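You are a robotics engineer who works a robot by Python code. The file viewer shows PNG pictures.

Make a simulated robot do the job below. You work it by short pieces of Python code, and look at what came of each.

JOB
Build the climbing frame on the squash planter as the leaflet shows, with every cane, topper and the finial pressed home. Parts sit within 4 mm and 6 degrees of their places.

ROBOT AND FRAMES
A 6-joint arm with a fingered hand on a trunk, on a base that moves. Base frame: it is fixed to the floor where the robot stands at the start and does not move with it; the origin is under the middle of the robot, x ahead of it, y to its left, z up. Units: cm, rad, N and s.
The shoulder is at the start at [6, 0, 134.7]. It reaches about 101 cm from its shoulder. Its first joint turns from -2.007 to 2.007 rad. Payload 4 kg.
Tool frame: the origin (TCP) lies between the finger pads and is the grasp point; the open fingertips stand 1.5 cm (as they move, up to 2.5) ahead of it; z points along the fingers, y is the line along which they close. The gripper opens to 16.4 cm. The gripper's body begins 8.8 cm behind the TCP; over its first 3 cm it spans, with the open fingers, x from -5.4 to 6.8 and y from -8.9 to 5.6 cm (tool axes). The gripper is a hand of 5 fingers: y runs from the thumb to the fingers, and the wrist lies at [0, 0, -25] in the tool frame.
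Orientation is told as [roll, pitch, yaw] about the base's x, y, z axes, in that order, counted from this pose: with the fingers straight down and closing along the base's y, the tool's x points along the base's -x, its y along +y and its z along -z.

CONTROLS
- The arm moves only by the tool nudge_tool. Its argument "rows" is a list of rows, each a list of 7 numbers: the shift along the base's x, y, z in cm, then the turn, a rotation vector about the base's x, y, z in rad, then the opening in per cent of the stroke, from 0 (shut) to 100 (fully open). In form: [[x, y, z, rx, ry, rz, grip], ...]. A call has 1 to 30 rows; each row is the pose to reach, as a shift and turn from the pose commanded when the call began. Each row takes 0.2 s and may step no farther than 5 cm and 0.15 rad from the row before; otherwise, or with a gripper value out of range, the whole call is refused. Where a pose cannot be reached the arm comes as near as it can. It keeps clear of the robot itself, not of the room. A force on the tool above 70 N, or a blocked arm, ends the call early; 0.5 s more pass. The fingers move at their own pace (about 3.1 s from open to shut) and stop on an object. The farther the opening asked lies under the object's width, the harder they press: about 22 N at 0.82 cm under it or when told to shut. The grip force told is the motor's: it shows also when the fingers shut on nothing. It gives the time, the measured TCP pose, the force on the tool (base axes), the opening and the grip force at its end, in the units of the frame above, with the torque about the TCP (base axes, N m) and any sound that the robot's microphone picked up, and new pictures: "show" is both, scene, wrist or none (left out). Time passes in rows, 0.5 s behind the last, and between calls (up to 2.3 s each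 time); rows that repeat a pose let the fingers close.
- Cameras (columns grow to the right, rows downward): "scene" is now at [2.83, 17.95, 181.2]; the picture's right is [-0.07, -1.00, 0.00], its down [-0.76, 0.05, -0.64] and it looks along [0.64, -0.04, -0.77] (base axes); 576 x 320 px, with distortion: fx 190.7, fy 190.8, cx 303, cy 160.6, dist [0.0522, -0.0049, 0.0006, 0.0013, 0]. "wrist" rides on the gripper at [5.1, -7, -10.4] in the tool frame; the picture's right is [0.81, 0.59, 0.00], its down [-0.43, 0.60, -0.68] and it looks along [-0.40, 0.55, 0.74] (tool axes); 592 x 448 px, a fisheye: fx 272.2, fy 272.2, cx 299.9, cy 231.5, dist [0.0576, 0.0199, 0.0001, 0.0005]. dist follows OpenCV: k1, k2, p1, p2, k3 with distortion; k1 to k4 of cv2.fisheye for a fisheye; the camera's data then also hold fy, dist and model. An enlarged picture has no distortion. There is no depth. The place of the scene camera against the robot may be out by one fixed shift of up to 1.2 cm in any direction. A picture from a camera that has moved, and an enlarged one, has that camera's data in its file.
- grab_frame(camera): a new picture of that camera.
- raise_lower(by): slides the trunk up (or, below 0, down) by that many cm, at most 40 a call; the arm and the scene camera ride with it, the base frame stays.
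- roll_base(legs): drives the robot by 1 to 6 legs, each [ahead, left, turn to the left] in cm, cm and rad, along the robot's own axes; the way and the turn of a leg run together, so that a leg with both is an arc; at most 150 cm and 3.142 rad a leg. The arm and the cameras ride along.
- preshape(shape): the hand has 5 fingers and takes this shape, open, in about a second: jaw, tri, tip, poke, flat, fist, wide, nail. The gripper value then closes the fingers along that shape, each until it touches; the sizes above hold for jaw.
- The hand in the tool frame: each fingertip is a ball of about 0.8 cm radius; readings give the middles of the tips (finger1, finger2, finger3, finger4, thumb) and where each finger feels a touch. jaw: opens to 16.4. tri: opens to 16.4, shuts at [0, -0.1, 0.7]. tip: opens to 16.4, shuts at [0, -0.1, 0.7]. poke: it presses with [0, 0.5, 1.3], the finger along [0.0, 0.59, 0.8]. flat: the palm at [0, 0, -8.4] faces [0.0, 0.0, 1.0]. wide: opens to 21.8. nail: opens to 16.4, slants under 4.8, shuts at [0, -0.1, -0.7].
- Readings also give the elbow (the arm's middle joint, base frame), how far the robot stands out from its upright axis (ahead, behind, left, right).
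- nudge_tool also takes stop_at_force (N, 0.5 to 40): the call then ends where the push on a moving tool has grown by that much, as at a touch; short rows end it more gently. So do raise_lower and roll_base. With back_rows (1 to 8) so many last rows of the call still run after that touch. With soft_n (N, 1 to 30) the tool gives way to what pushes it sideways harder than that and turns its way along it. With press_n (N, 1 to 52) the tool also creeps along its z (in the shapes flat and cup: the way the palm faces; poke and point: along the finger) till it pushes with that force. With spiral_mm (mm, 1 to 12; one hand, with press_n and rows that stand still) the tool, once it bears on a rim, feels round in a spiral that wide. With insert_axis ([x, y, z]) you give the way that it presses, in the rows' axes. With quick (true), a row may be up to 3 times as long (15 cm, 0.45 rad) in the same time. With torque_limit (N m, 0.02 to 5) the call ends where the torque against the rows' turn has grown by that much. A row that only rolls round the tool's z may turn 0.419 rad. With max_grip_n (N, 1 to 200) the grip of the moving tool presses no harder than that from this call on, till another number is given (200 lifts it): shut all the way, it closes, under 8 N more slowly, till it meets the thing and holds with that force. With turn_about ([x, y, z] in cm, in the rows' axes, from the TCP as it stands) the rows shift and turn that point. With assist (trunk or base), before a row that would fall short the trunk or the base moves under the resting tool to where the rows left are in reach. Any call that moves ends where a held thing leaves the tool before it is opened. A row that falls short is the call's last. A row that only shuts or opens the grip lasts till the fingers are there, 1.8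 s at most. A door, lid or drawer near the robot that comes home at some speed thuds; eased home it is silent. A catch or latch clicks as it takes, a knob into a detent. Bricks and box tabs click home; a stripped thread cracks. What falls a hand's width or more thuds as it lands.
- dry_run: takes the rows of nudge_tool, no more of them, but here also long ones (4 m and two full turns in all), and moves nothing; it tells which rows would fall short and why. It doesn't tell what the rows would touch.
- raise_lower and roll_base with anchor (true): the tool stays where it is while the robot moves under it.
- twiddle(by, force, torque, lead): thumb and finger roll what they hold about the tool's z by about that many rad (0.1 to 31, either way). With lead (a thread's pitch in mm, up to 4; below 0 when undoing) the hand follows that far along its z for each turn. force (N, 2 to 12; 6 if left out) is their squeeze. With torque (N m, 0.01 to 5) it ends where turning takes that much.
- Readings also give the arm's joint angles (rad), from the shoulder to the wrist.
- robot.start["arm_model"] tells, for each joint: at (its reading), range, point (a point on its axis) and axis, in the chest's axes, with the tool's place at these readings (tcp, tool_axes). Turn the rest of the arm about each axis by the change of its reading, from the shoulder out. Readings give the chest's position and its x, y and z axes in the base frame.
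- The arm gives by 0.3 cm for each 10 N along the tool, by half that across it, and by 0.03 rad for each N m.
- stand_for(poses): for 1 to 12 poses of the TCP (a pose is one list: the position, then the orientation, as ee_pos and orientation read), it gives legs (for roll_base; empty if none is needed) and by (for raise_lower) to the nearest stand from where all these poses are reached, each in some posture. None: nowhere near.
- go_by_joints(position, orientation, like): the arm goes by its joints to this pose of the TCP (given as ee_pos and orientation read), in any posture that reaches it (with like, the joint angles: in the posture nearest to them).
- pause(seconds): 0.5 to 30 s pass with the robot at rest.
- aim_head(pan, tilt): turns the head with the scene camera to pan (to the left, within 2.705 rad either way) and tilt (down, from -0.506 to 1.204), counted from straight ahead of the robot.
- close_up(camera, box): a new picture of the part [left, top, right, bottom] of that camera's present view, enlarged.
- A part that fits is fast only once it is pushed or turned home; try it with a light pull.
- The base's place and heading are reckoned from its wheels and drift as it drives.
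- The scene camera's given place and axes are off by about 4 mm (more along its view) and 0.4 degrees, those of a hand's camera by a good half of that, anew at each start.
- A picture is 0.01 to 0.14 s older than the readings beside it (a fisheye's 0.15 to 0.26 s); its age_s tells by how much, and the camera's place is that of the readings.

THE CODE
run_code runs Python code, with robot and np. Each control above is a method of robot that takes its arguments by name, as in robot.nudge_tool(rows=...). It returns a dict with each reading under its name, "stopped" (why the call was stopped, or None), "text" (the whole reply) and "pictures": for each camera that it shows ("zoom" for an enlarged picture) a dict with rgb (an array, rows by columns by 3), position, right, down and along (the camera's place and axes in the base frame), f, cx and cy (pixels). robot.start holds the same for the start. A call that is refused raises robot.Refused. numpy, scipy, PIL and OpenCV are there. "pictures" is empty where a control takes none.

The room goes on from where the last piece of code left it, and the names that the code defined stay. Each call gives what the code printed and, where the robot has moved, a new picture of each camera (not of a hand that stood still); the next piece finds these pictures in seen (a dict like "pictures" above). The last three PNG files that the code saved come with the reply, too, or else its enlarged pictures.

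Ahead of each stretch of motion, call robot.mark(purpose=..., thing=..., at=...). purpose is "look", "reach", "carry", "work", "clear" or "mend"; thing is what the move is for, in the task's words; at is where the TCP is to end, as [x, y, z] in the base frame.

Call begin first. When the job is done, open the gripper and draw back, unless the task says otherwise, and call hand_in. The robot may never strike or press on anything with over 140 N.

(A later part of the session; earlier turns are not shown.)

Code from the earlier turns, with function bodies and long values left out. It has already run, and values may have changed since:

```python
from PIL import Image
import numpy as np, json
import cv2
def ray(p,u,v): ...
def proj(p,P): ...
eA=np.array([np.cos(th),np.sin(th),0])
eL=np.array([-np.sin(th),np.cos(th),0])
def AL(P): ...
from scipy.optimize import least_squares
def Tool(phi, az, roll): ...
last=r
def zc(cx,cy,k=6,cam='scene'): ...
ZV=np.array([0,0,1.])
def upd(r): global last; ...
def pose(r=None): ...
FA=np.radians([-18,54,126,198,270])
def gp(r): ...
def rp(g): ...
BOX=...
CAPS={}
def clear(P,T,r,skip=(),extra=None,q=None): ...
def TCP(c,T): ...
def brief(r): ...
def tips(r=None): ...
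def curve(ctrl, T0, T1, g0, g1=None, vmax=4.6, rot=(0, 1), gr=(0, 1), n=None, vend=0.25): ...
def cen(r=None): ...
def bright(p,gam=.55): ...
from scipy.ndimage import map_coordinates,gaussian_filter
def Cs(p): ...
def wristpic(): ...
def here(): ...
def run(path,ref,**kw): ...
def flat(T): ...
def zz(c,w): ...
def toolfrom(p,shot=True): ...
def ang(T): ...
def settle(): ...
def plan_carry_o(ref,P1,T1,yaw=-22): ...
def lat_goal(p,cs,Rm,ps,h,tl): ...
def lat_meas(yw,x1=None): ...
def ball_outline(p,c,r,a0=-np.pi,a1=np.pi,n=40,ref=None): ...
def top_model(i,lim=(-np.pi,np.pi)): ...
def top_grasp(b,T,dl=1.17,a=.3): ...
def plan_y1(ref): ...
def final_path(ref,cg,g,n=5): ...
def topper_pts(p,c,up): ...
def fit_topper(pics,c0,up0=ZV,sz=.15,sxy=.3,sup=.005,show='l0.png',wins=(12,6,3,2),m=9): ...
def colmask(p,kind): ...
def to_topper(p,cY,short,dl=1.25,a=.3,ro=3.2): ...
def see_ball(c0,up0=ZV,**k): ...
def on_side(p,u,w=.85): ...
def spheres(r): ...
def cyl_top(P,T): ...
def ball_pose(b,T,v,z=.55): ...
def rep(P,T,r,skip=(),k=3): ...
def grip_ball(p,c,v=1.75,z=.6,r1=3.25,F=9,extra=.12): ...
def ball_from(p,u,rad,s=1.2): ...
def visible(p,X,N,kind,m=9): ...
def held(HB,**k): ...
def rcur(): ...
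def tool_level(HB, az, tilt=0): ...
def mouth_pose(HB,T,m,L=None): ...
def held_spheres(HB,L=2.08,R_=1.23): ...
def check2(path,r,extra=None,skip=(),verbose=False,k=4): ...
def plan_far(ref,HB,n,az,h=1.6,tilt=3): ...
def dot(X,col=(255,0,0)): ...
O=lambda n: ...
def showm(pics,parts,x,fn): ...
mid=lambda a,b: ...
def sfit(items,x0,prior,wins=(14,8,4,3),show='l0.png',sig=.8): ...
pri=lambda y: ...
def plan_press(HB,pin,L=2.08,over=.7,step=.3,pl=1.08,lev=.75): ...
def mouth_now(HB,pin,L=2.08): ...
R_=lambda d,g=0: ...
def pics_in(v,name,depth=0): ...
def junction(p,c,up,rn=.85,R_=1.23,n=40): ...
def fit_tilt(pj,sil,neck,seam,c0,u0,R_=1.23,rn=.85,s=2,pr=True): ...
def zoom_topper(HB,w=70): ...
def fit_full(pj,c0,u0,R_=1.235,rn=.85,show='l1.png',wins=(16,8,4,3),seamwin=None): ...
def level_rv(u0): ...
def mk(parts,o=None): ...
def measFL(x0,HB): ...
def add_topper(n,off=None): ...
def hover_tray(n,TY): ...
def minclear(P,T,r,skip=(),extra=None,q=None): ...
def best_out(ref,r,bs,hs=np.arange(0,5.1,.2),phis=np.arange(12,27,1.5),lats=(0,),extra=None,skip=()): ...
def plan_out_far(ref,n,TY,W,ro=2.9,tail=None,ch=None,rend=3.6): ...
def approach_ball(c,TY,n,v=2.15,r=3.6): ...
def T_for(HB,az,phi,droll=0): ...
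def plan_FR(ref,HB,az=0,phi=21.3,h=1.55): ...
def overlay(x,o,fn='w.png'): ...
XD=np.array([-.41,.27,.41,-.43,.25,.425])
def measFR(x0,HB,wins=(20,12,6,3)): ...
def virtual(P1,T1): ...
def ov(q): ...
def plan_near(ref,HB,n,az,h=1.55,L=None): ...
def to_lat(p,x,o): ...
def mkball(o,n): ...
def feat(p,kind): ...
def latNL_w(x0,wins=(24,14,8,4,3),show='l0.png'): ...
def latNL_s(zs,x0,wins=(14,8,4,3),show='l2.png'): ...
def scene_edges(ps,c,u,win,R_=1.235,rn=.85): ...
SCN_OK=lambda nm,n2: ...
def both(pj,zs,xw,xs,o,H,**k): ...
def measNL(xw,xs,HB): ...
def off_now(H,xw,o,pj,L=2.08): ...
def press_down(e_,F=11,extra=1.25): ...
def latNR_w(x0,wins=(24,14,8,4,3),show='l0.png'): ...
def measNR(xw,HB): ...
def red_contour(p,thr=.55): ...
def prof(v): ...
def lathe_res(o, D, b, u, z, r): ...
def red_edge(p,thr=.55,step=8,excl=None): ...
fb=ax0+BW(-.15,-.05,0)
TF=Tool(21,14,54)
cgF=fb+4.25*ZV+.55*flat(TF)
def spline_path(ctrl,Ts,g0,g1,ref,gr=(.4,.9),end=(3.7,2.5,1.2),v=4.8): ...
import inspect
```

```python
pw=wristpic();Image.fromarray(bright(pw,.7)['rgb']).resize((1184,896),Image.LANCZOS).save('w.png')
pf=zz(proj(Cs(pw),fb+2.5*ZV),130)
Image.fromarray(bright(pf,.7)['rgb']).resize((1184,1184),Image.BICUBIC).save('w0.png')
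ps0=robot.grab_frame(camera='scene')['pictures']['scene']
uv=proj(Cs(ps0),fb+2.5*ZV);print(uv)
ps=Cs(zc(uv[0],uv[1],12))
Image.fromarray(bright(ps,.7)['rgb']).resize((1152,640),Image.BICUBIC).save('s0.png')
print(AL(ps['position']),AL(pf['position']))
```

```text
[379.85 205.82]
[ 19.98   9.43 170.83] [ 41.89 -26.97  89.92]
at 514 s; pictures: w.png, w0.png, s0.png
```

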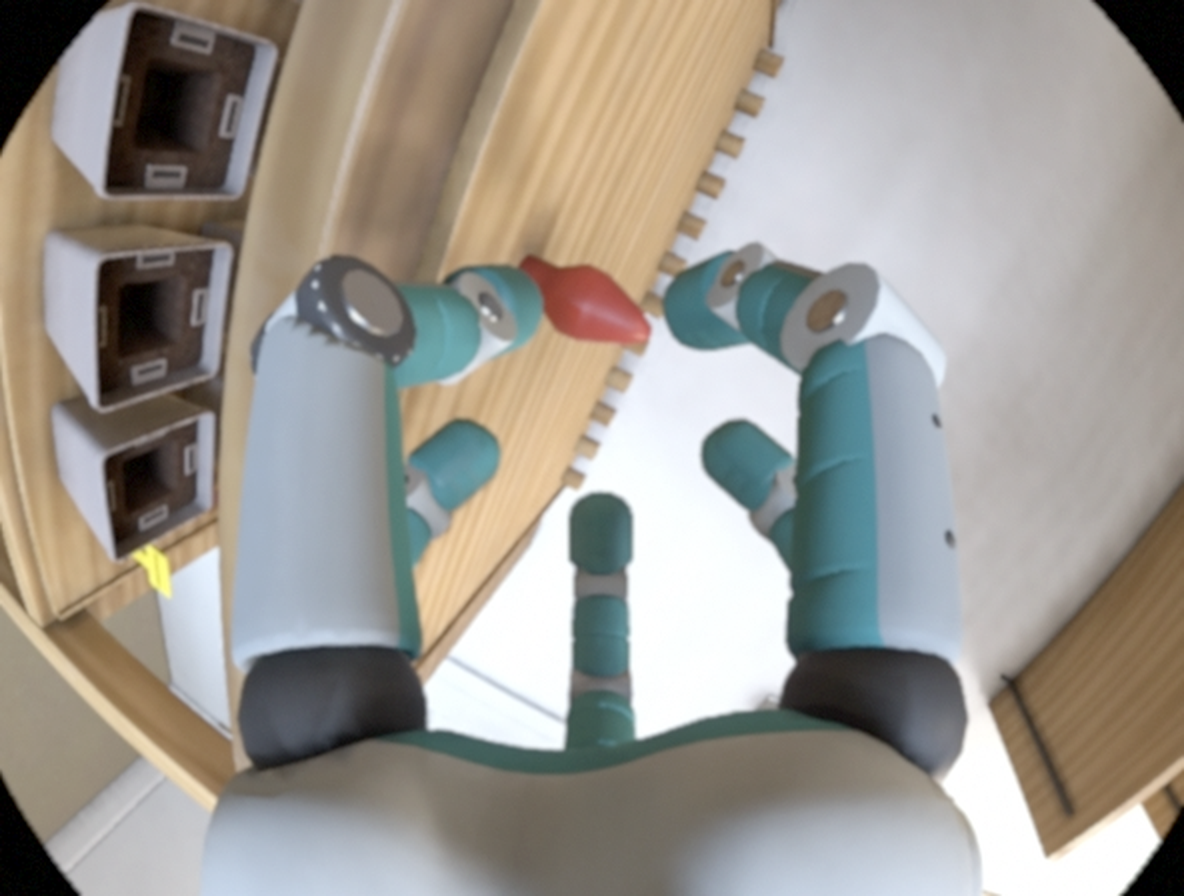

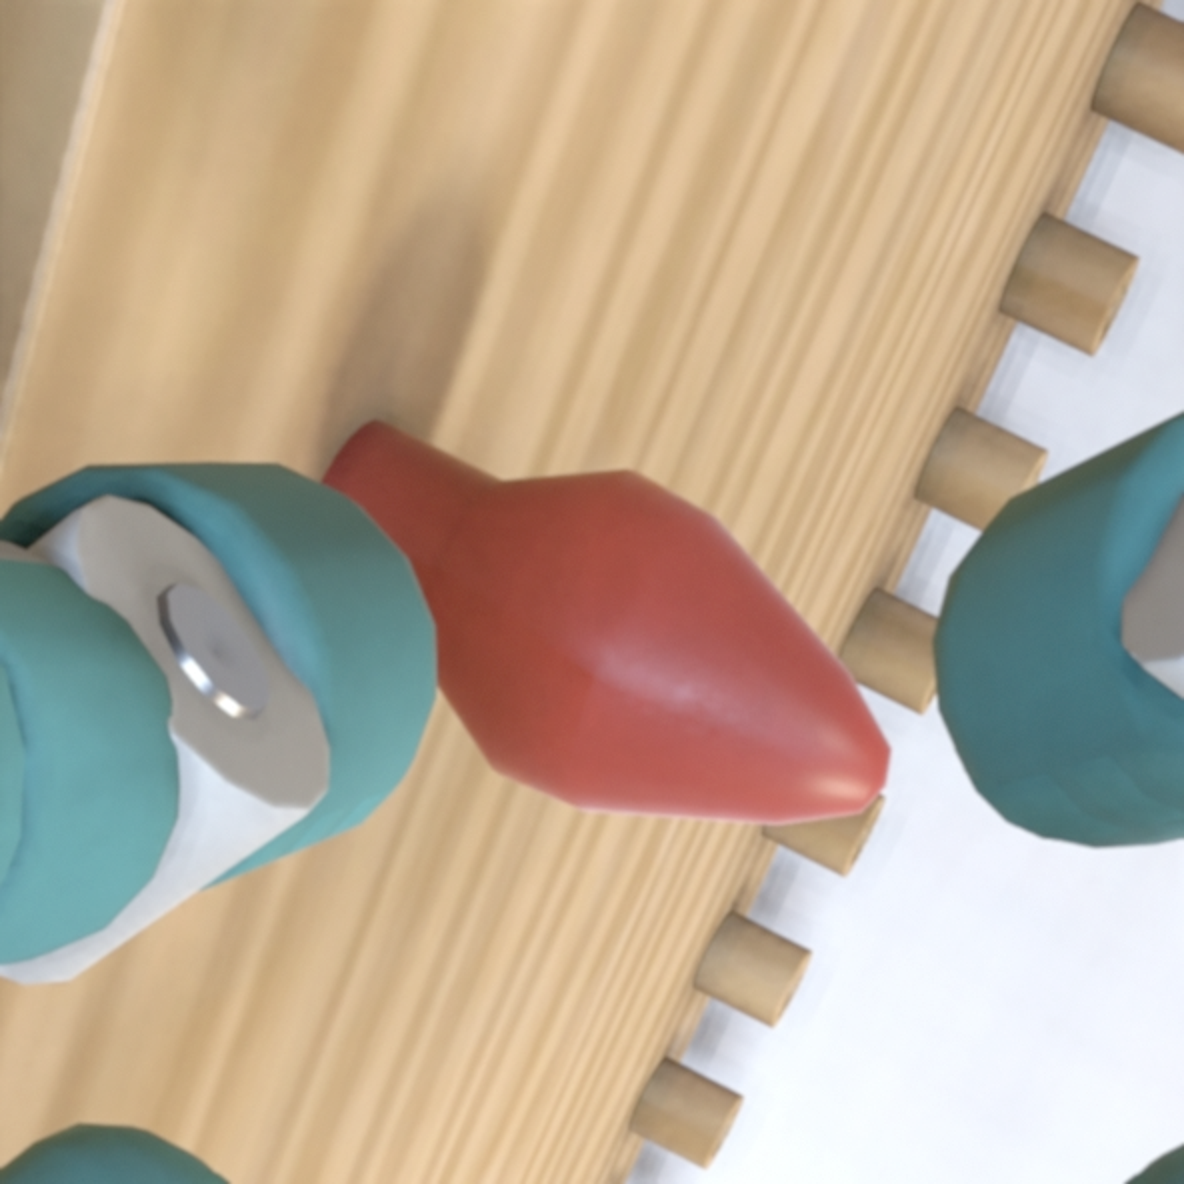

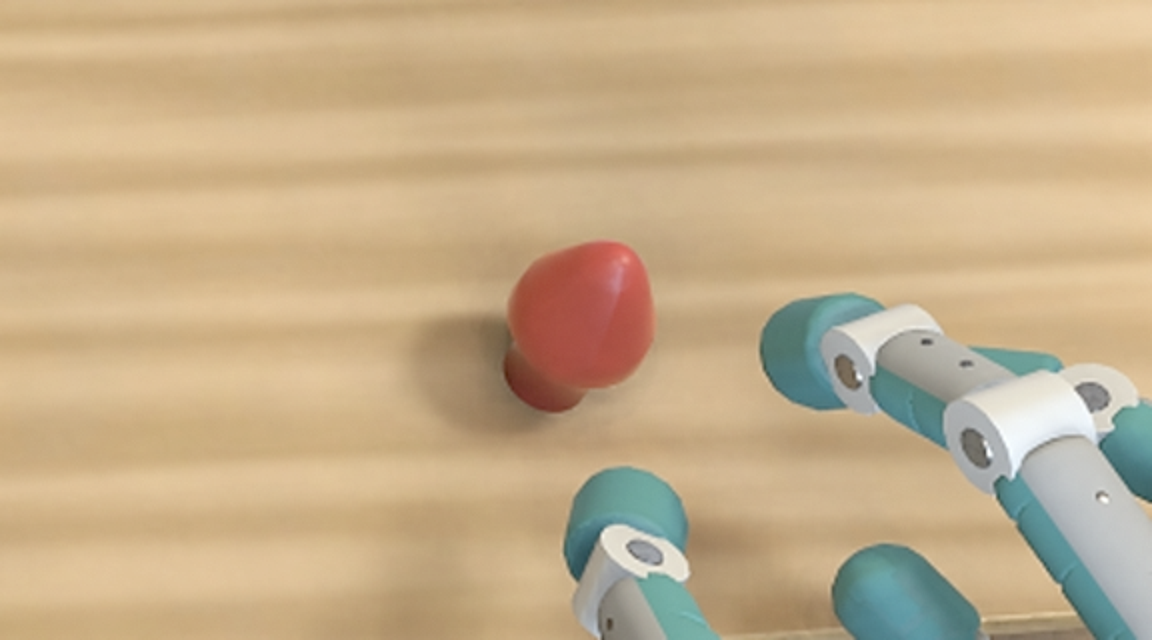

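```python
def red_pts(p,thr,step=6,teal=True):
    f=red_contour(p);c_=red_edge(p,thr,step)
    # keep points whose outside is not a finger
    I=cv2.GaussianBlur(p['rgb'].astype(np.float32),(0,0),1.5);gy,gx=np.gradient(cv2.GaussianBlur(f,(0,0),2.))
    out=[]
    for u,v in c_:
        n=-np.array([gx[int(v),int(u)],gy[int(v),int(u)]]);n/=np.linalg.norm(n)+1e-9
        t=np.arange(-7,7.01,.25);pr=map_coordinates(f,[v+t*n[1],u+t*n[0]],order=1,mode='nearest')
        if teal and pr[-1]<-.08: continue
        rgb=np.stack([map_coordinates(I[...,k],[v+t*n[1],u+t*n[0]],order=1,mode='nearest') for k in range(3)],1)
        d=rgb[-1]-rgb[0];s=(rgb-rgb[0])@d/(d@d);k=np.argmax(s>.5);tt=np.interp(.5,s[max(0,k-1):k+1],t[max(0,k-1):k+1]) if k>0 else 0
        out.append([u+tt*n[0],v+tt*n[1]])
    return np.array(out)
Ew=red_pts(pf,.55);Es=red_pts(ps,.55,4)
def rays(p,E): return p['position'],np.array([ray(p,*e)[1] for e in E])
Rw=rays(pf,Ew);Rs=rays(ps,Es)
def prof2(v): # r0,z1,z2,r2,z3,r3,z4,r4,z5,r5,H
    return np.array([0,v[1],v[2],v[4],v[6],v[8],v[10]]),np.array([v[0],v[0],v[3],v[5],v[7],v[9],0])
v0=np.array([.85,1.25,2.2,1.38,2.9,1.35,4.5,.7,5.1,.3,5.2])
def res(x):
    b=fb+np.r_[x[:2],0];z,r=prof2(x[4:])
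    return np.r_[lathe_res(*Rw,b,ZV,z,r)/.012,lathe_res(*Rs,b+np.r_[x[2:4],0],ZV,z,r)/.04,x[2:4]/.15,(x[4:]-v0)/.5]
o=least_squares(res,np.r_[0,0,0,0,v0],loss='soft_l1',diff_step=None,x_scale=.1);x=o.x
print(AL(fb+np.r_[x[:2],0]),AL(np.r_[x[2:4],0]),x[4:],np.median(np.abs(o.fun[:len(Ew)]))*.012)
def draw_lathe(p,b,u,z,r,E=None):
    img=bright(p,.7)['rgb'].copy();d=b+2.5*u-p['position'];s=np.cross(u,d);s/=np.linalg.norm(s);w=np.cross(s,u)
    for zi,ri in zip(z,r):
        for a in np.linspace(0,2*np.pi,48): cv2.circle(img,tuple(np.round(proj(p,b+zi*u+ri*(np.cos(a)*s+np.sin(a)*w))).astype(int).tolist()),1,(0,0,255),-1)
    if E is not None:
        for a in E: cv2.circle(img,tuple(np.round(a).astype(int).tolist()),1,(0,255,0),-1)
    return img
z,r=prof2(x[4:]);Image.fromarray(draw_lathe(pf,fb+np.r_[x[:2],0],ZV,z,r,Ew)).resize((1184,1184),Image.BICUBIC).save('w0.png')
Image.fromarray(draw_lathe(ps,fb+np.r_[x[:2]+x[2:4],0],ZV,z,r,Es)).resize((1152,640),Image.BICUBIC).save('s0.png');xF=x
```

```text
[ 60.85 -30.94  82.76] [ 0.14 -0.03  0.  ] [0.82 1.2  2.19 1.36 2.93 1.32 4.45 0.71 5.14 0.36 5.33] 0.00490835396155187
at 514 s; pictures: w0.png, s0.png
```

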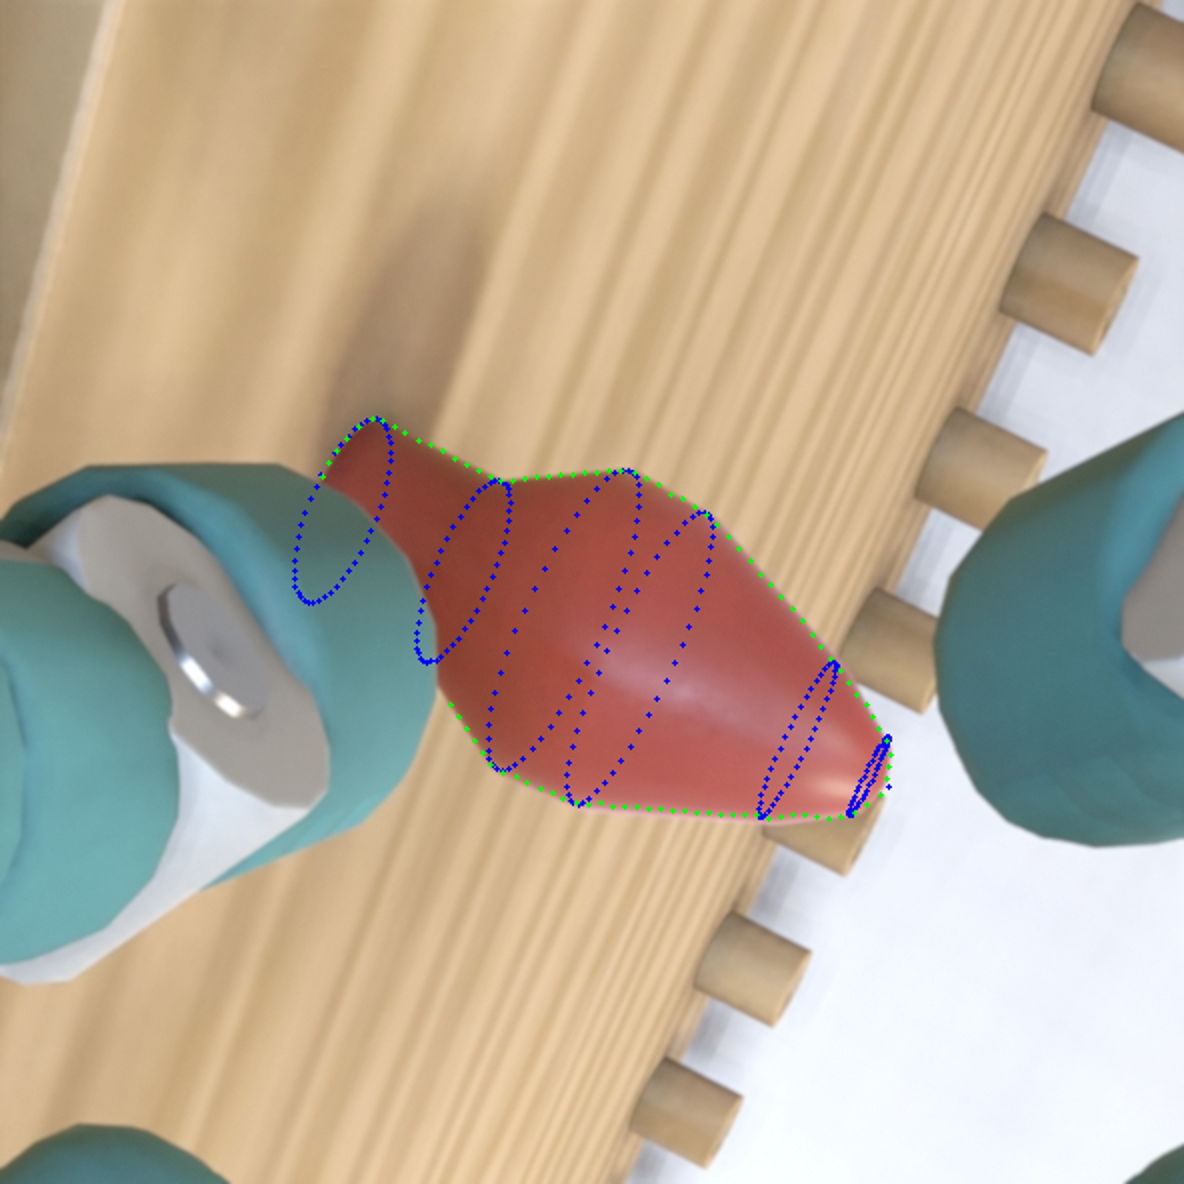

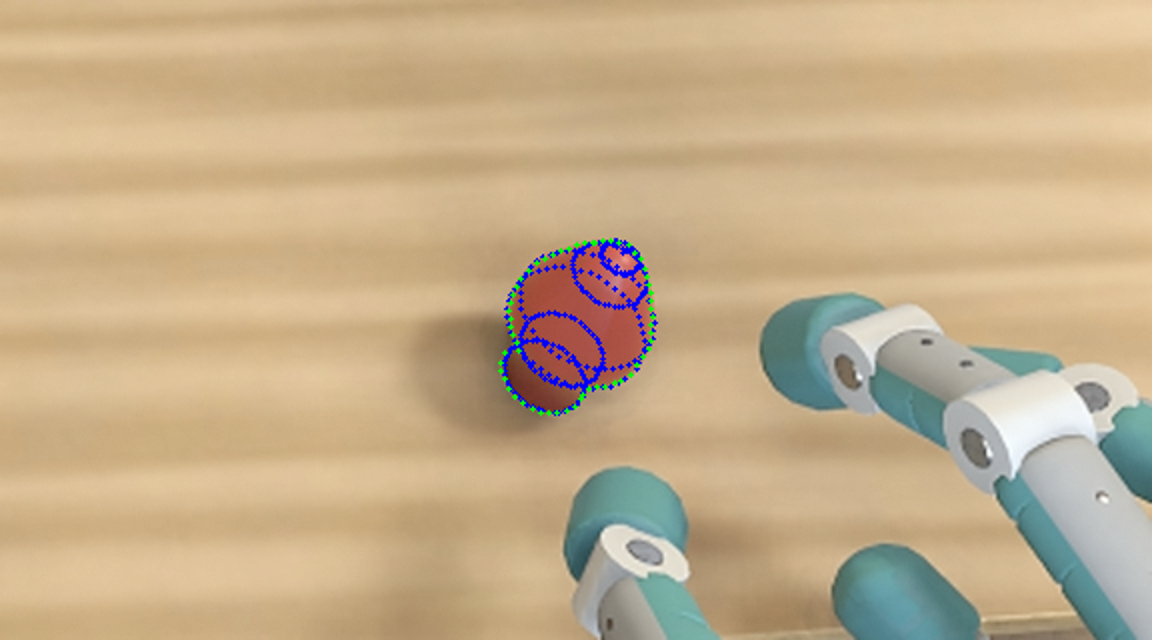

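```python
print(BOX)
print(last['text'])
S=spheres(3.4);print(S.shape);print(S[:14])
```

```text
{'wall': ([98.4, -200, 0], [120, 200, 300]), 'shelf': ([75.0, -61, 147.8], [100, 110, 190]), 'bench': ([50, -70, 0], [100, 110, 82.76]), 'planter': ([73.5, 29, 80], [94, 49.5, 93.3]), 'plant': ([78, 34.5, 90], [88, 44, 100.8])}
t: 514.3
ee_pos: [63.28, -5.78, 88.62]
orientation: [1.121, 0.576, -1.138]
contact_force: [0.2, -0.7, -0.2]
mean force: [0.01, 0.02, 0.16]
ft_torque: [-0.03, 0.0, 0.01]
grip_width: 5.92
gripper_force: 0.1
shape: jaw
fingertips: [[3.53, -1.18, 0.63], [2.25, 2.97, 0.65], [-2.39, 3.11, 0.64], [-3.59, -1.13, 0.67], [0.06, -3.74, 0.76]]
joint angles: [1.285, 1.065, 0.0, 2.189, -1.482, -1.204, 0.503]
elbow: [45.35, -21.14, 138.42]
trunk travel left (down, up): [-77.6, 21.4]
robot x, y, heading: [18.1, 0.7, 0.445]
stands out: [40.8, 33.8, 30.8, 39.9]
chest position: [18.27, 0.65, 124.78]
chest axes: [[0.9018, 0.4321, -0.0003], [-0.4321, 0.9018, 0.0009], [0.0007, -0.0007, 1.0]]
head pan, tilt: [-0.07, 0.871]
(69, 4)
[[  3.23  -1.05   0.7    0.82]
 [  3.88  -1.26  -0.15   0.86]
 [  4.53  -1.47  -1.     0.9 ]
 [  5.26  -1.71  -2.55   0.98]
 [  5.98  -1.94  -4.1    1.05]
 [  5.66  -1.84  -5.02   1.06]
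 [  5.34  -1.73  -5.94   1.07]
 [  5.02  -1.63  -6.86   1.08]
 [  4.7   -1.53  -7.78   1.09]
 [  4.37  -1.42  -8.7    1.1 ]
 [  4.18  -1.36  -9.6    1.25]
 [  3.99  -1.3  -10.5    1.4 ]
 [  2.     2.75   0.7    0.82]
 [  2.4    3.3   -0.15   0.86]]
at 514 s; pictures: none, as the robot has not moved
```

```python
VF=xF[4:].copy();ZF,RF=prof2(VF);fb=fb+np.r_[xF[:2]+.4*xF[2:4],0];print(AL(fb))
def sd_fin(X,b,u):
    X=np.atleast_2d(X)-b;z=X@u;rad=X-z[:,None]*u;rho=np.linalg.norm(rad,axis=1);Pz=np.r_[0,ZF];Pr=np.r_[0,RF];best=np.full(len(X),9.);C=np.zeros((len(X),2))
    for i in range(len(Pz)-1):
        a=np.array([Pz[i],Pr[i]]);v=np.array([Pz[i+1],Pr[i+1]])-a;s=np.clip(((z-a[0])*v[0]+(rho-a[1])*v[1])/(v@v+1e-12),0,1);c=a+s[:,None]*v;d=np.hypot(z-c[:,0],rho-c[:,1]);k=d<best;best[k]=d[k];C[k]=c[k]
    ins=(z>0)&(z<ZF[-1])&(rho<np.interp(z,ZF,RF));return np.where(ins,-best,best),b+C[:,:1]*u+C[:,1:]*rad/rho[:,None]
def contacts(c,T,b,u):
    P=TCP(c,T);out=[]
    for a in FA:
        e=np.array([np.cos(a),np.sin(a),0])
        for r in np.arange(5,.79,-.02):
            t=np.linspace(0,1,9);L_=np.array([e*(r+1.4*s)+[0,0,.7-1.7*s] for s in t]);X=P+L_@T.T;d,C=sd_fin(X,b,u);d=d-(.8+.08*t);k=d.argmin()
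            if d[k]<=0: break
        n=C[k]-X[k];n/=np.linalg.norm(n);out.append((r,C[k]-b,n,d[k],-T@e))
    return out
f_=flat(TF);l_=np.cross(ZV,f_)
for phi,h,bk in [(21,4.25,.55),(21,4.25,.8),(21,4.25,.3),(21,4.25,0),(19,4.45,.5),(19,4.45,.2),(19,4.45,.8)]:
    T=Tool(phi,14,54);c=fb+h*ZV+bk*flat(T);C=contacts(c,T,fb,ZV);rs=np.array([x[0] for x in C]);S=spheres(3.6);X=TCP(c,T)+S[:,:3]@T.T
    print(phi,h,bk,'r',rs,'tray',round((X[:,2]-S[:,3]).min()-82.76,2))
    for x in (C[1],C[0],C[4]): print('    at(f,l,z)',np.array([x[1]@f_,x[1]@l_,x[1][2]]),'n',np.array([x[2]@f_,x[2]@l_,x[2][2]]),'angle to closing',round(np.degrees(np.arccos(x[2]@x[4]))))
    for az in(-20,-10,0,10,20):
        o=[]
        for tilt,hh in((0,1.3),(2,1.3),(4,1.3),(0,0)):
            T1=Tool(phi-tilt,az,54);m_=T.T@(fb-TCP(c,T));P1=O('C')+(hh-.17)*ZV-T1@m_;cl=clear(P1,T1,rs,('fin',));n=min((k for k in cl if k!='shelf'),key=cl.get);o.append((round(float(cl['shelf']),2),n,round(float(cl[n]),2)))
        if bk in(.55,.5): print('      az',az,o)
```

```text
[ 60.91 -30.95  82.76]
21 4.25 0.55 r [1.38 1.38 1.38 3.34 3.34] tray 0.08
    at(f,l,z) [ 0.36 -0.    5.14] n [-0.86 -0.   -0.5 ] angle to closing 39
    at(f,l,z) [0.36 0.66 4.35] n [-0.44 -0.82 -0.37] angle to closing 21
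    at(f,l,z) [-0.27  1.28  2.1 ] n [ 0.18 -0.86  0.48] angle to closing 23
      az -20 [(0.24, 'tNL', 0.59), (0.54, 'tNL', 0.33), (0.85, 'tNL', 0.08), (1.54, 'tNL', -0.25)]
      az -10 [(0.24, 'tNL', 1.01), (0.54, 'tNL', 0.87), (0.85, 'tNL', 0.73), (1.54, 'Lb0', 0.31)]
      az 0 [(0.24, 'tNR', 1.63), (0.54, 'Lb0', 1.49), (0.86, 'Lb0', 1.3), (1.54, 'Lb0', 0.61)]
      az 10 [(0.24, 'tNR', 0.93), (0.54, 'tNR', 0.77), (0.85, 'tNR', 0.64), (1.54, 'Lb0', 0.29)]
      az 20 [(0.24, 'tNR', 0.52), (0.54, 'tNR', 0.25), (0.85, 'tNR', -0.0), (1.54, 'tNR', -0.31)]
21 4.25 0.8 r [1.24 1.12 1.24 3.38 3.38] tray 0.08
    at(f,l,z) [ 0.36 -0.    5.14] n [-0.87 -0.   -0.49] angle to closing 40
    at(f,l,z) [0.48 0.6  4.31] n [-0.58 -0.73 -0.37] angle to closing 30
    at(f,l,z) [-0.12  1.29  2.08] n [ 0.08 -0.87  0.48] angle to closing 26
21 4.25 0.3 r [1.48 1.6  1.48 3.28 3.28] tray 0.08
    at(f,l,z) [ 0.36 -0.    5.14] n [-0.65 -0.   -0.76] angle to closing 19
    at(f,l,z) [0.23 0.7  4.38] n [-0.29 -0.88 -0.37] angle to closing 12
    at(f,l,z) [-0.43  1.27  2.15] n [ 0.28 -0.83  0.48] angle to closing 21
21 4.25 0 r [1.54 1.76 1.54 3.16 3.16] tray 0.08
    at(f,l,z) [0.26 0.   5.19] n [-0.46  0.   -0.89] angle to closing 7
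    at(f,l,z) [0.09 0.73 4.4 ] n [-0.11 -0.92 -0.37] angle to closing 5
    at(f,l,z) [-0.6   1.22  2.19] n [ 0.4  -0.81  0.42] angle to closing 24
19 4.45 0.5 r [1.32 1.32 1.32 3.44 3.44] tray 0.07
    at(f,l,z) [ 0.36 -0.    5.14] n [-0.71 -0.   -0.7 ] angle to closing 27
    at(f,l,z) [0.32 0.63 4.48] n [-0.4  -0.8  -0.45] angle to closing 22
    at(f,l,z) [-0.27  1.33  2.19] n [ 0.17 -0.87  0.47] angle to closing 24
      az -20 [(0.35, 'tNL', 0.5), (0.66, 'tNL', 0.24), (0.99, 'tNL', -0.01), (1.65, 'tNL', -0.31)]
      az -10 [(0.35, 'tNL', 0.96), (0.66, 'tNL', 0.81), (1.02, 'tNL', 0.69), (1.65, 'Lb0', 0.28)]
      az 0 [(0.35, 'tNR', 1.6), (0.67, 'Lb0', 1.46), (1.04, 'Lb0', 1.27), (1.65, 'Lb0', 0.59)]
      az 10 [(0.35, 'tNR', 0.87), (0.66, 'tNR', 0.72), (1.02, 'tNR', 0.6), (1.65, 'Lb0', 0.25)]
      az 20 [(0.35, 'tNR', 0.42), (0.66, 'tNR', 0.16), (0.99, 'tNR', -0.09), (1.65, 'tNR', -0.37)]
19 4.45 0.2 r [1.42 1.5  1.42 3.36 3.36] tray 0.07
    at(f,l,z) [0.32 0.   5.16] n [-0.46  0.   -0.89] angle to closing 9
    at(f,l,z) [0.17 0.67 4.5 ] n [-0.22 -0.86 -0.45] angle to closing 13
    at(f,l,z) [-0.45  1.29  2.19] n [ 0.3  -0.87  0.39] angle to closing 27
19 4.45 0.8 r [1.16 1.02 1.16 3.48 3.48] tray 0.07
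    at(f,l,z) [ 0.36 -0.    5.14] n [-0.78  0.   -0.63] angle to closing 32
    at(f,l,z) [0.46 0.55 4.45] n [-0.58 -0.7  -0.43] angle to closing 32
    at(f,l,z) [-0.08  1.35  2.17] n [ 0.05 -0.88  0.48] angle to closing 27
at 514 s; pictures: none, as the robot has not moved
```

```python
for k,v in list(globals().items()):
    if isinstance(v,tuple) and len(v)==2 and all(isinstance(a,np.ndarray) and a.shape==(3,) for a in v) and abs(np.linalg.norm(v[1])-1)<.01 and np.linalg.norm(v[0])<5:
        print(k,v[0],v[1],'phi',round(np.degrees(np.arcsin(-v[1][2])),1),'roll',round(np.degrees(np.arctan2(v[1][1],v[1][0])),1))
ref=here();print(AL(ref[0]+.7*ref[1][:,2]),ang(ref[1]), np.degrees(np.arctan2(ref[1][2,1],ref[1][2,0])))
P,T=toolfrom(pf);print(AL(P+.7*T[:,2]),ang(T))
cgF=fb+4.27*ZV+.3*flat(TF)
c0=ref[0]+.7*ref[1][:,2]
path=curve([c0,cgF-2.2*flat(TF)+.25*ZV,cgF],ref[1],TF,gp(3.8),gp(3.6),n=5)
CAPS['fin']=(fb+1*ZV,fb+3.9*ZV,1.0)
check2(path,None,verbose=True)
for p_,t_,g_ in path:
    S=spheres(rp(g_));X=p_+S[:,:3]@t_.T;print(round((sd_fin(X,fb,ZV)[0]-S[:,3]).min(),2),end=' ')
```

```text
HB [-0.53 -0.65  0.75] [ 0.54  0.69 -0.48] phi 28.6 roll 51.9
H [-0.53 -0.65  0.75] [ 0.54  0.69 -0.48] phi 28.6 roll 51.9
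Hy [-0.53 -0.89  0.14] [ 0.64  0.62 -0.45] phi 26.8 roll 43.9
H0 [-0.54 -0.86  0.33] [ 0.64  0.61 -0.47] phi 28.0 roll 44.0
Hs [-0.25 -0.62  0.4 ] [ 0.62  0.61 -0.49] phi 29.2 roll 44.7
H2 [-0.75 -1.29  0.78] [ 0.61  0.66 -0.44] phi 26.0 roll 47.4
[ 55.15 -32.32  88.38] (np.float64(21.4), np.float64(14.0)) 54.1453410508795
[ 55.04 -32.35  88.4 ] (np.float64(21.4), np.float64(13.9))
0 [ 55.96 -32.14  88.16] [ 1.25  1.08  2.18 -1.45 -1.21  0.51] [(1.2, 'bench'), (4.4, 'fin'), (35.7, 'shelf')]
1 [ 57.31 -31.82  87.8 ] [ 1.21  1.09  2.16 -1.41 -1.21  0.51] [(0.8, 'bench'), (3.4, 'fin'), (34.5, 'shelf')]
2 [ 59.1  -31.39  87.39] [ 1.15  1.1   2.15 -1.36 -1.22  0.51] [(0.4, 'bench'), (1.8, 'fin'), (32.9, 'shelf')]
3 [ 60.44 -31.06  87.14] [ 1.11  1.11  2.14 -1.32 -1.23  0.52] [(0.2, 'bench'), (0.8, 'fin'), (31.8, 'shelf')]
4 [ 61.2  -30.88  87.03] [ 1.09  1.12  2.13 -1.3  -1.23  0.52] [(0.1, 'bench'), (0.4, 'fin'), (31.1, 'shelf')]
rows 5 max dq 0.05 ik 0.0 [('bench', (0.1, 4)), ('fin', (0.42, 4)), ('shelf', (31.12, 4)), ('wall', (35.13, 4))]
3.5 3.07 1.48 0.56 0.26
at 514 s; pictures: none, as the robot has not moved
```

```python
ref=toolfrom(pf);c0=ref[0]+.7*ref[1][:,2]
cgF=fb+4.3*ZV+.3*flat(TF)
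path=curve([c0,cgF-2.2*flat(TF)+.25*ZV,cgF],ref[1],TF,gp(3.8),gp(3.6),n=5,gr=(0,.6))
robot.mark(purpose='reach',thing='red finial',at=[float(v) for v in path[-1][0]])
r=run(path,ref,stop_at_force=5);settle();tips()
pw=wristpic();P,T=toolfrom(pw);print(AL(P+.7*T[:,2]),ang(T),AL(cgF))
pj=zz(proj(Cs(pw),fb+2.7*ZV),170)
Image.fromarray(draw_lathe(pj,fb,ZV,ZF,RF)).resize((1184,1184),Image.BICUBIC).save('w0.png')
```

```text
t 517.8 stopped None tipsC [ 61.48 -31.1   87.34] F(A,L,z) [ 1.03 -0.16 -0.6 ] w 5.63 gf 0.1 q [ 1.09  1.1   2.13 -1.3  -1.23  0.52]
    joints allow a turn about the tool's z of: [2.443, -3.491]
r [3.55 3.59 3.6  3.54 3.62] rel(A,L,z) [array([-0.62,  3.33,  1.09]), array([1.22, 0.31, 3.36]), array([ 1.25, -3.19,  1.12]), array([-0.49, -2.28, -2.66]), array([-1.64,  1.79, -2.69])]
[ 61.32 -31.28  87.19] (np.float64(20.9), np.float64(13.8)) [ 61.2  -30.88  87.06]
at 518 s; pictures: scene, wrist, w0.png
```

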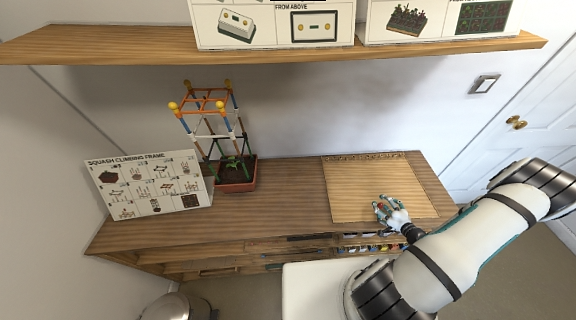

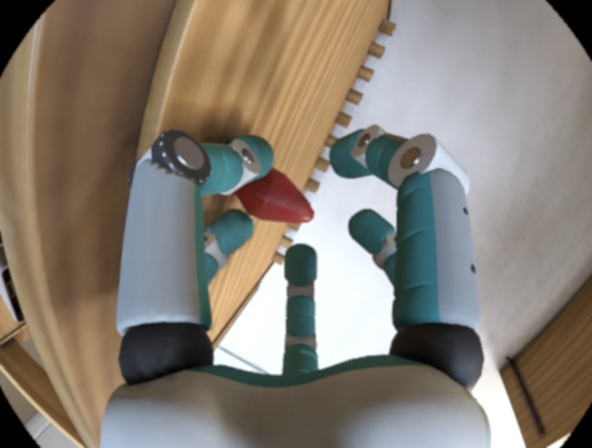

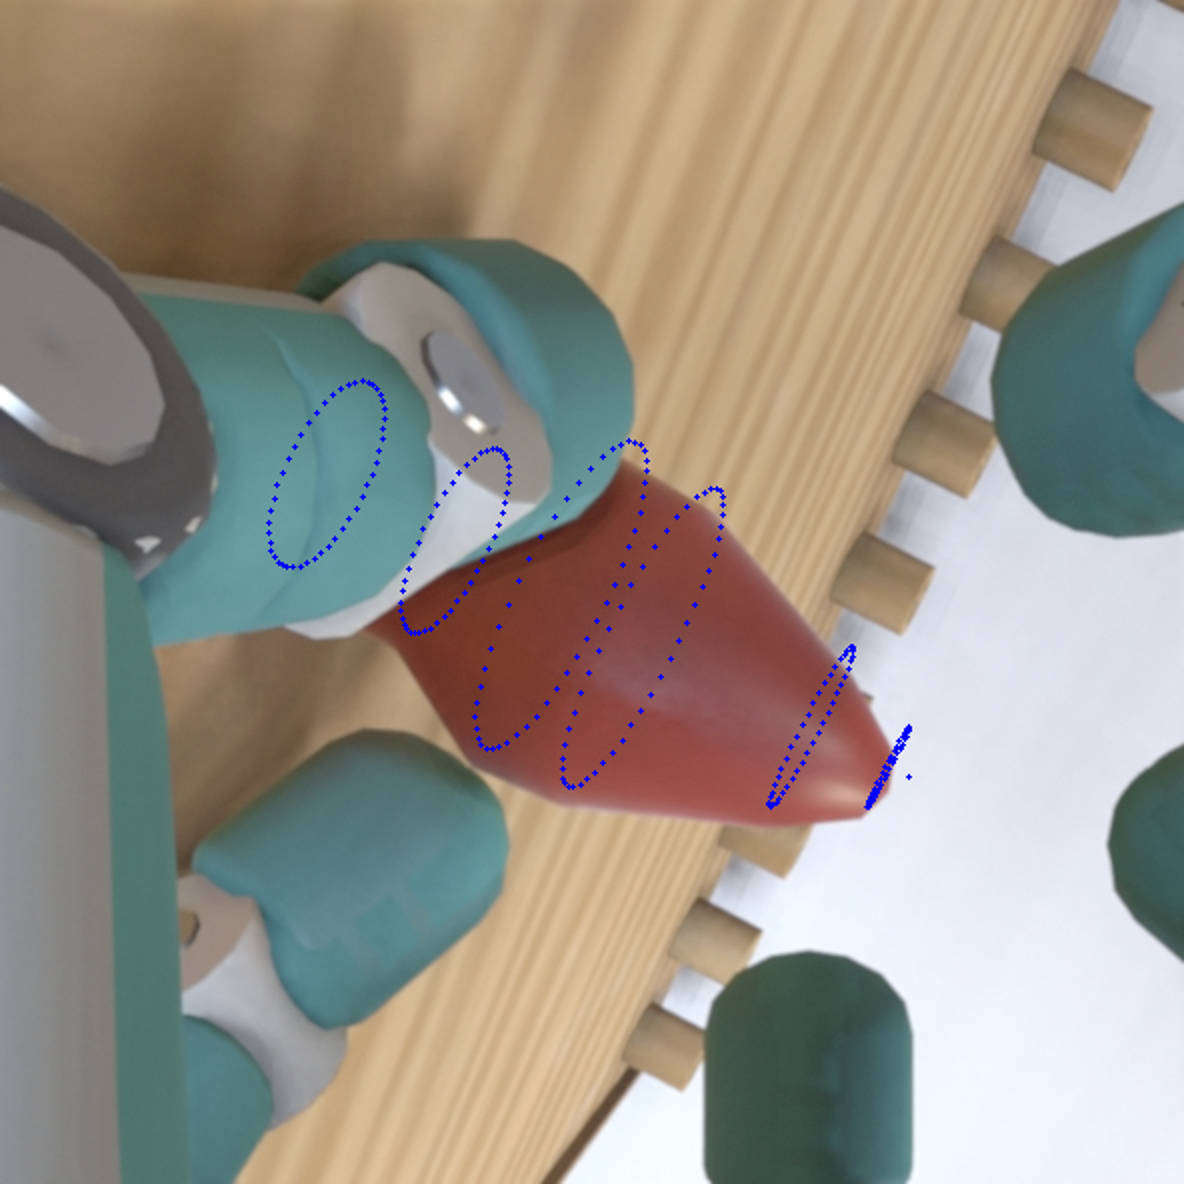

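```python
def fit_fin(p,b0,u0,su=.003,E=None,scale=1.,show='w0.png',sb=1.,thr=.55):
    E=red_pts(p,thr) if E is None else E;Rr=rays(p,E);e1=np.cross(u0,eL);e1/=np.linalg.norm(e1);e2=np.cross(u0,e1)
    def bu(x): u=u0+x[3]*e1+x[4]*e2;u/=np.linalg.norm(u);return b0+x[:3]+2.6*(u0-u),u
    o=least_squares(lambda x:np.r_[lathe_res(*Rr,*bu(x),ZF*scale,RF*scale)/.012,x[:3]/sb,x[3:]/su],np.zeros(5),loss='cauchy',f_scale=2,x_scale=[.1,.1,.1,.02,.02]);b,u=bu(o.x)
    if show: Image.fromarray(draw_lathe(p,b,u,ZF*scale,RF*scale,E)).resize((1184,1184),Image.BICUBIC).save(show)
    return b,u,np.median(np.abs(o.fun[:len(E)]))*.012
P,T=toolfrom(pj);c=P+.7*T[:,2]
for sc in(1.03,1.0):
    b,u,e=fit_fin(pj,fb,ZV,scale=sc);d=c-b;print(sc,AL(b),AL(u),e,'centre - base (f,l,z)',np.array([d@f_,d@l_,d[2]]))
    print([round(x[0],2) for x in contacts(c,T,b,u)])
uv=proj(Cs(seen['scene']),fb+2.5*ZV);ps=Cs(zc(uv[0],uv[1],12));Image.fromarray(bright(ps,.7)['rgb']).resize((1152,640),Image.BICUBIC).save('s0.png')
```

```text
1.03 [ 61.28 -31.27  82.53] [-0. -0.  1.] 0.00842709262364175 centre - base (f,l,z) [ 0.04 -0.02  4.66]
[np.float64(1.36), np.float64(1.36), np.float64(1.34), np.float64(3.28), np.float64(3.36)]
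1.0 [ 60.89 -31.11  82.7 ] [-0. -0.  1.] 0.008253581132982078 centre - base (f,l,z) [ 0.37 -0.26  4.48]
[np.float64(1.56), np.float64(1.32), np.float64(1.12), np.float64(3.1), np.float64(3.66)]
at 518 s; pictures: w0.png, s0.png
```

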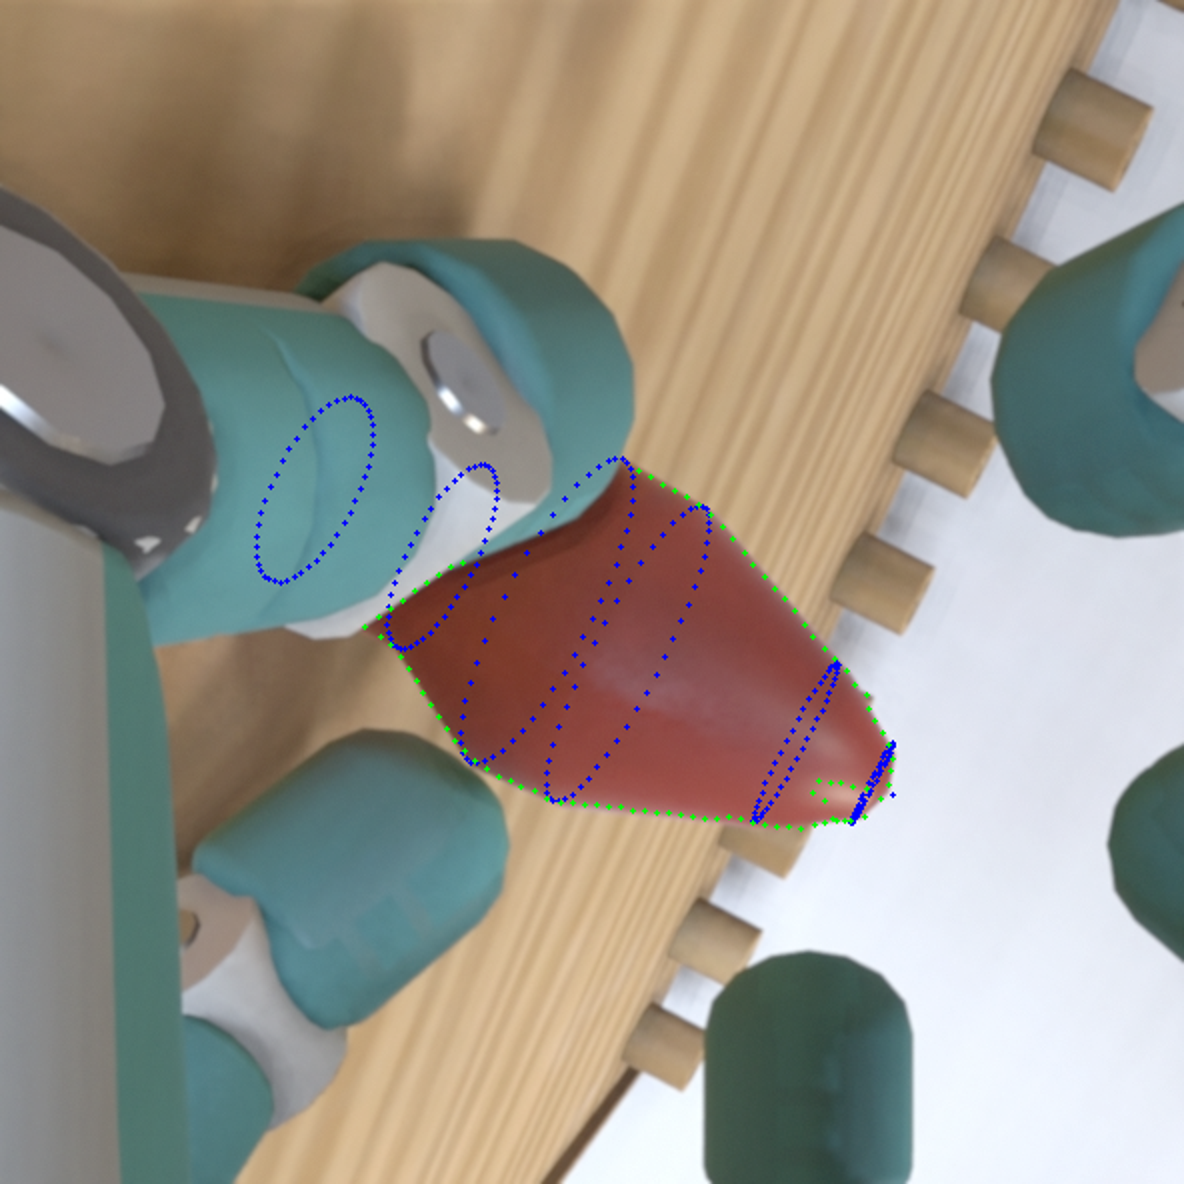

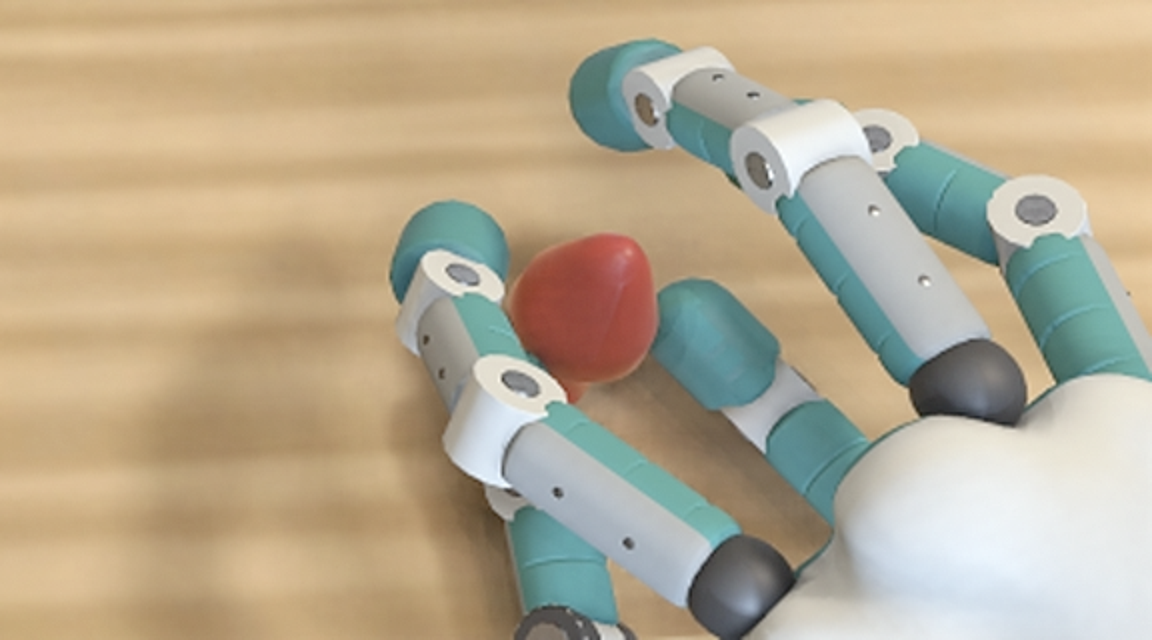

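```python
d=.15*l_-.18*ZV+.03*f_
robot.mark(purpose='reach',thing='red finial',at=[float(v) for v in pose()[0]+d])
r=upd(robot.nudge_tool(rows=[R_(d,gp(3.6)),R_(d,gp(3.6))]+[R_(d,0)]*6,max_grip_n=7));brief(r);tips()
settle();tips();print(last['gripper_force'])
pw=wristpic();pj=zz(proj(Cs(pw),fb+2.7*ZV),170);Image.fromarray(bright(pj,.7)['rgb']).resize((1184,1184),Image.BICUBIC).save('w0.png')
ps=Cs(zc(uv[0],uv[1],12));Image.fromarray(bright(ps,.7)['rgb']).resize((1152,640),Image.BICUBIC).save('s0.png')
```

```text
t 521.0 stopped None tipsC [ 61.46 -30.76  87.19] F(A,L,z) [ 1.62 -0.77  2.3 ] w 3.27 gf 6.9 q [ 1.09  1.11  2.13 -1.3  -1.23  0.52]
    mean force: [0.15, 0.03, 0.55]
    touch: [[0.82, -0.26, 0.57], [0.69, 0.84, 0.66], [-0.46, 0.47, 0.81], [-2.18, -0.98, 0.6], [-0.21, -2.4, 0.83]]
    joints allow a turn about the tool's z of: [2.443, -3.491]
r [1.4  1.53 1.28 2.97 2.97] rel(A,L,z) [array([-0.12,  1.36,  0.33]), array([0.55, 0.05, 1.43]), array([ 0.41, -1.16,  0.36]), array([-0.51, -1.88, -2.24]), array([-1.34,  1.46, -2.21])]
r [1.4  1.53 1.28 2.97 2.97] rel(A,L,z) [array([-0.12,  1.36,  0.33]), array([0.55, 0.05, 1.43]), array([ 0.41, -1.16,  0.36]), array([-0.51, -1.88, -2.24]), array([-1.34,  1.46, -2.21])]
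6.9
at 521 s; pictures: scene, wrist, w0.png, s0.png
```

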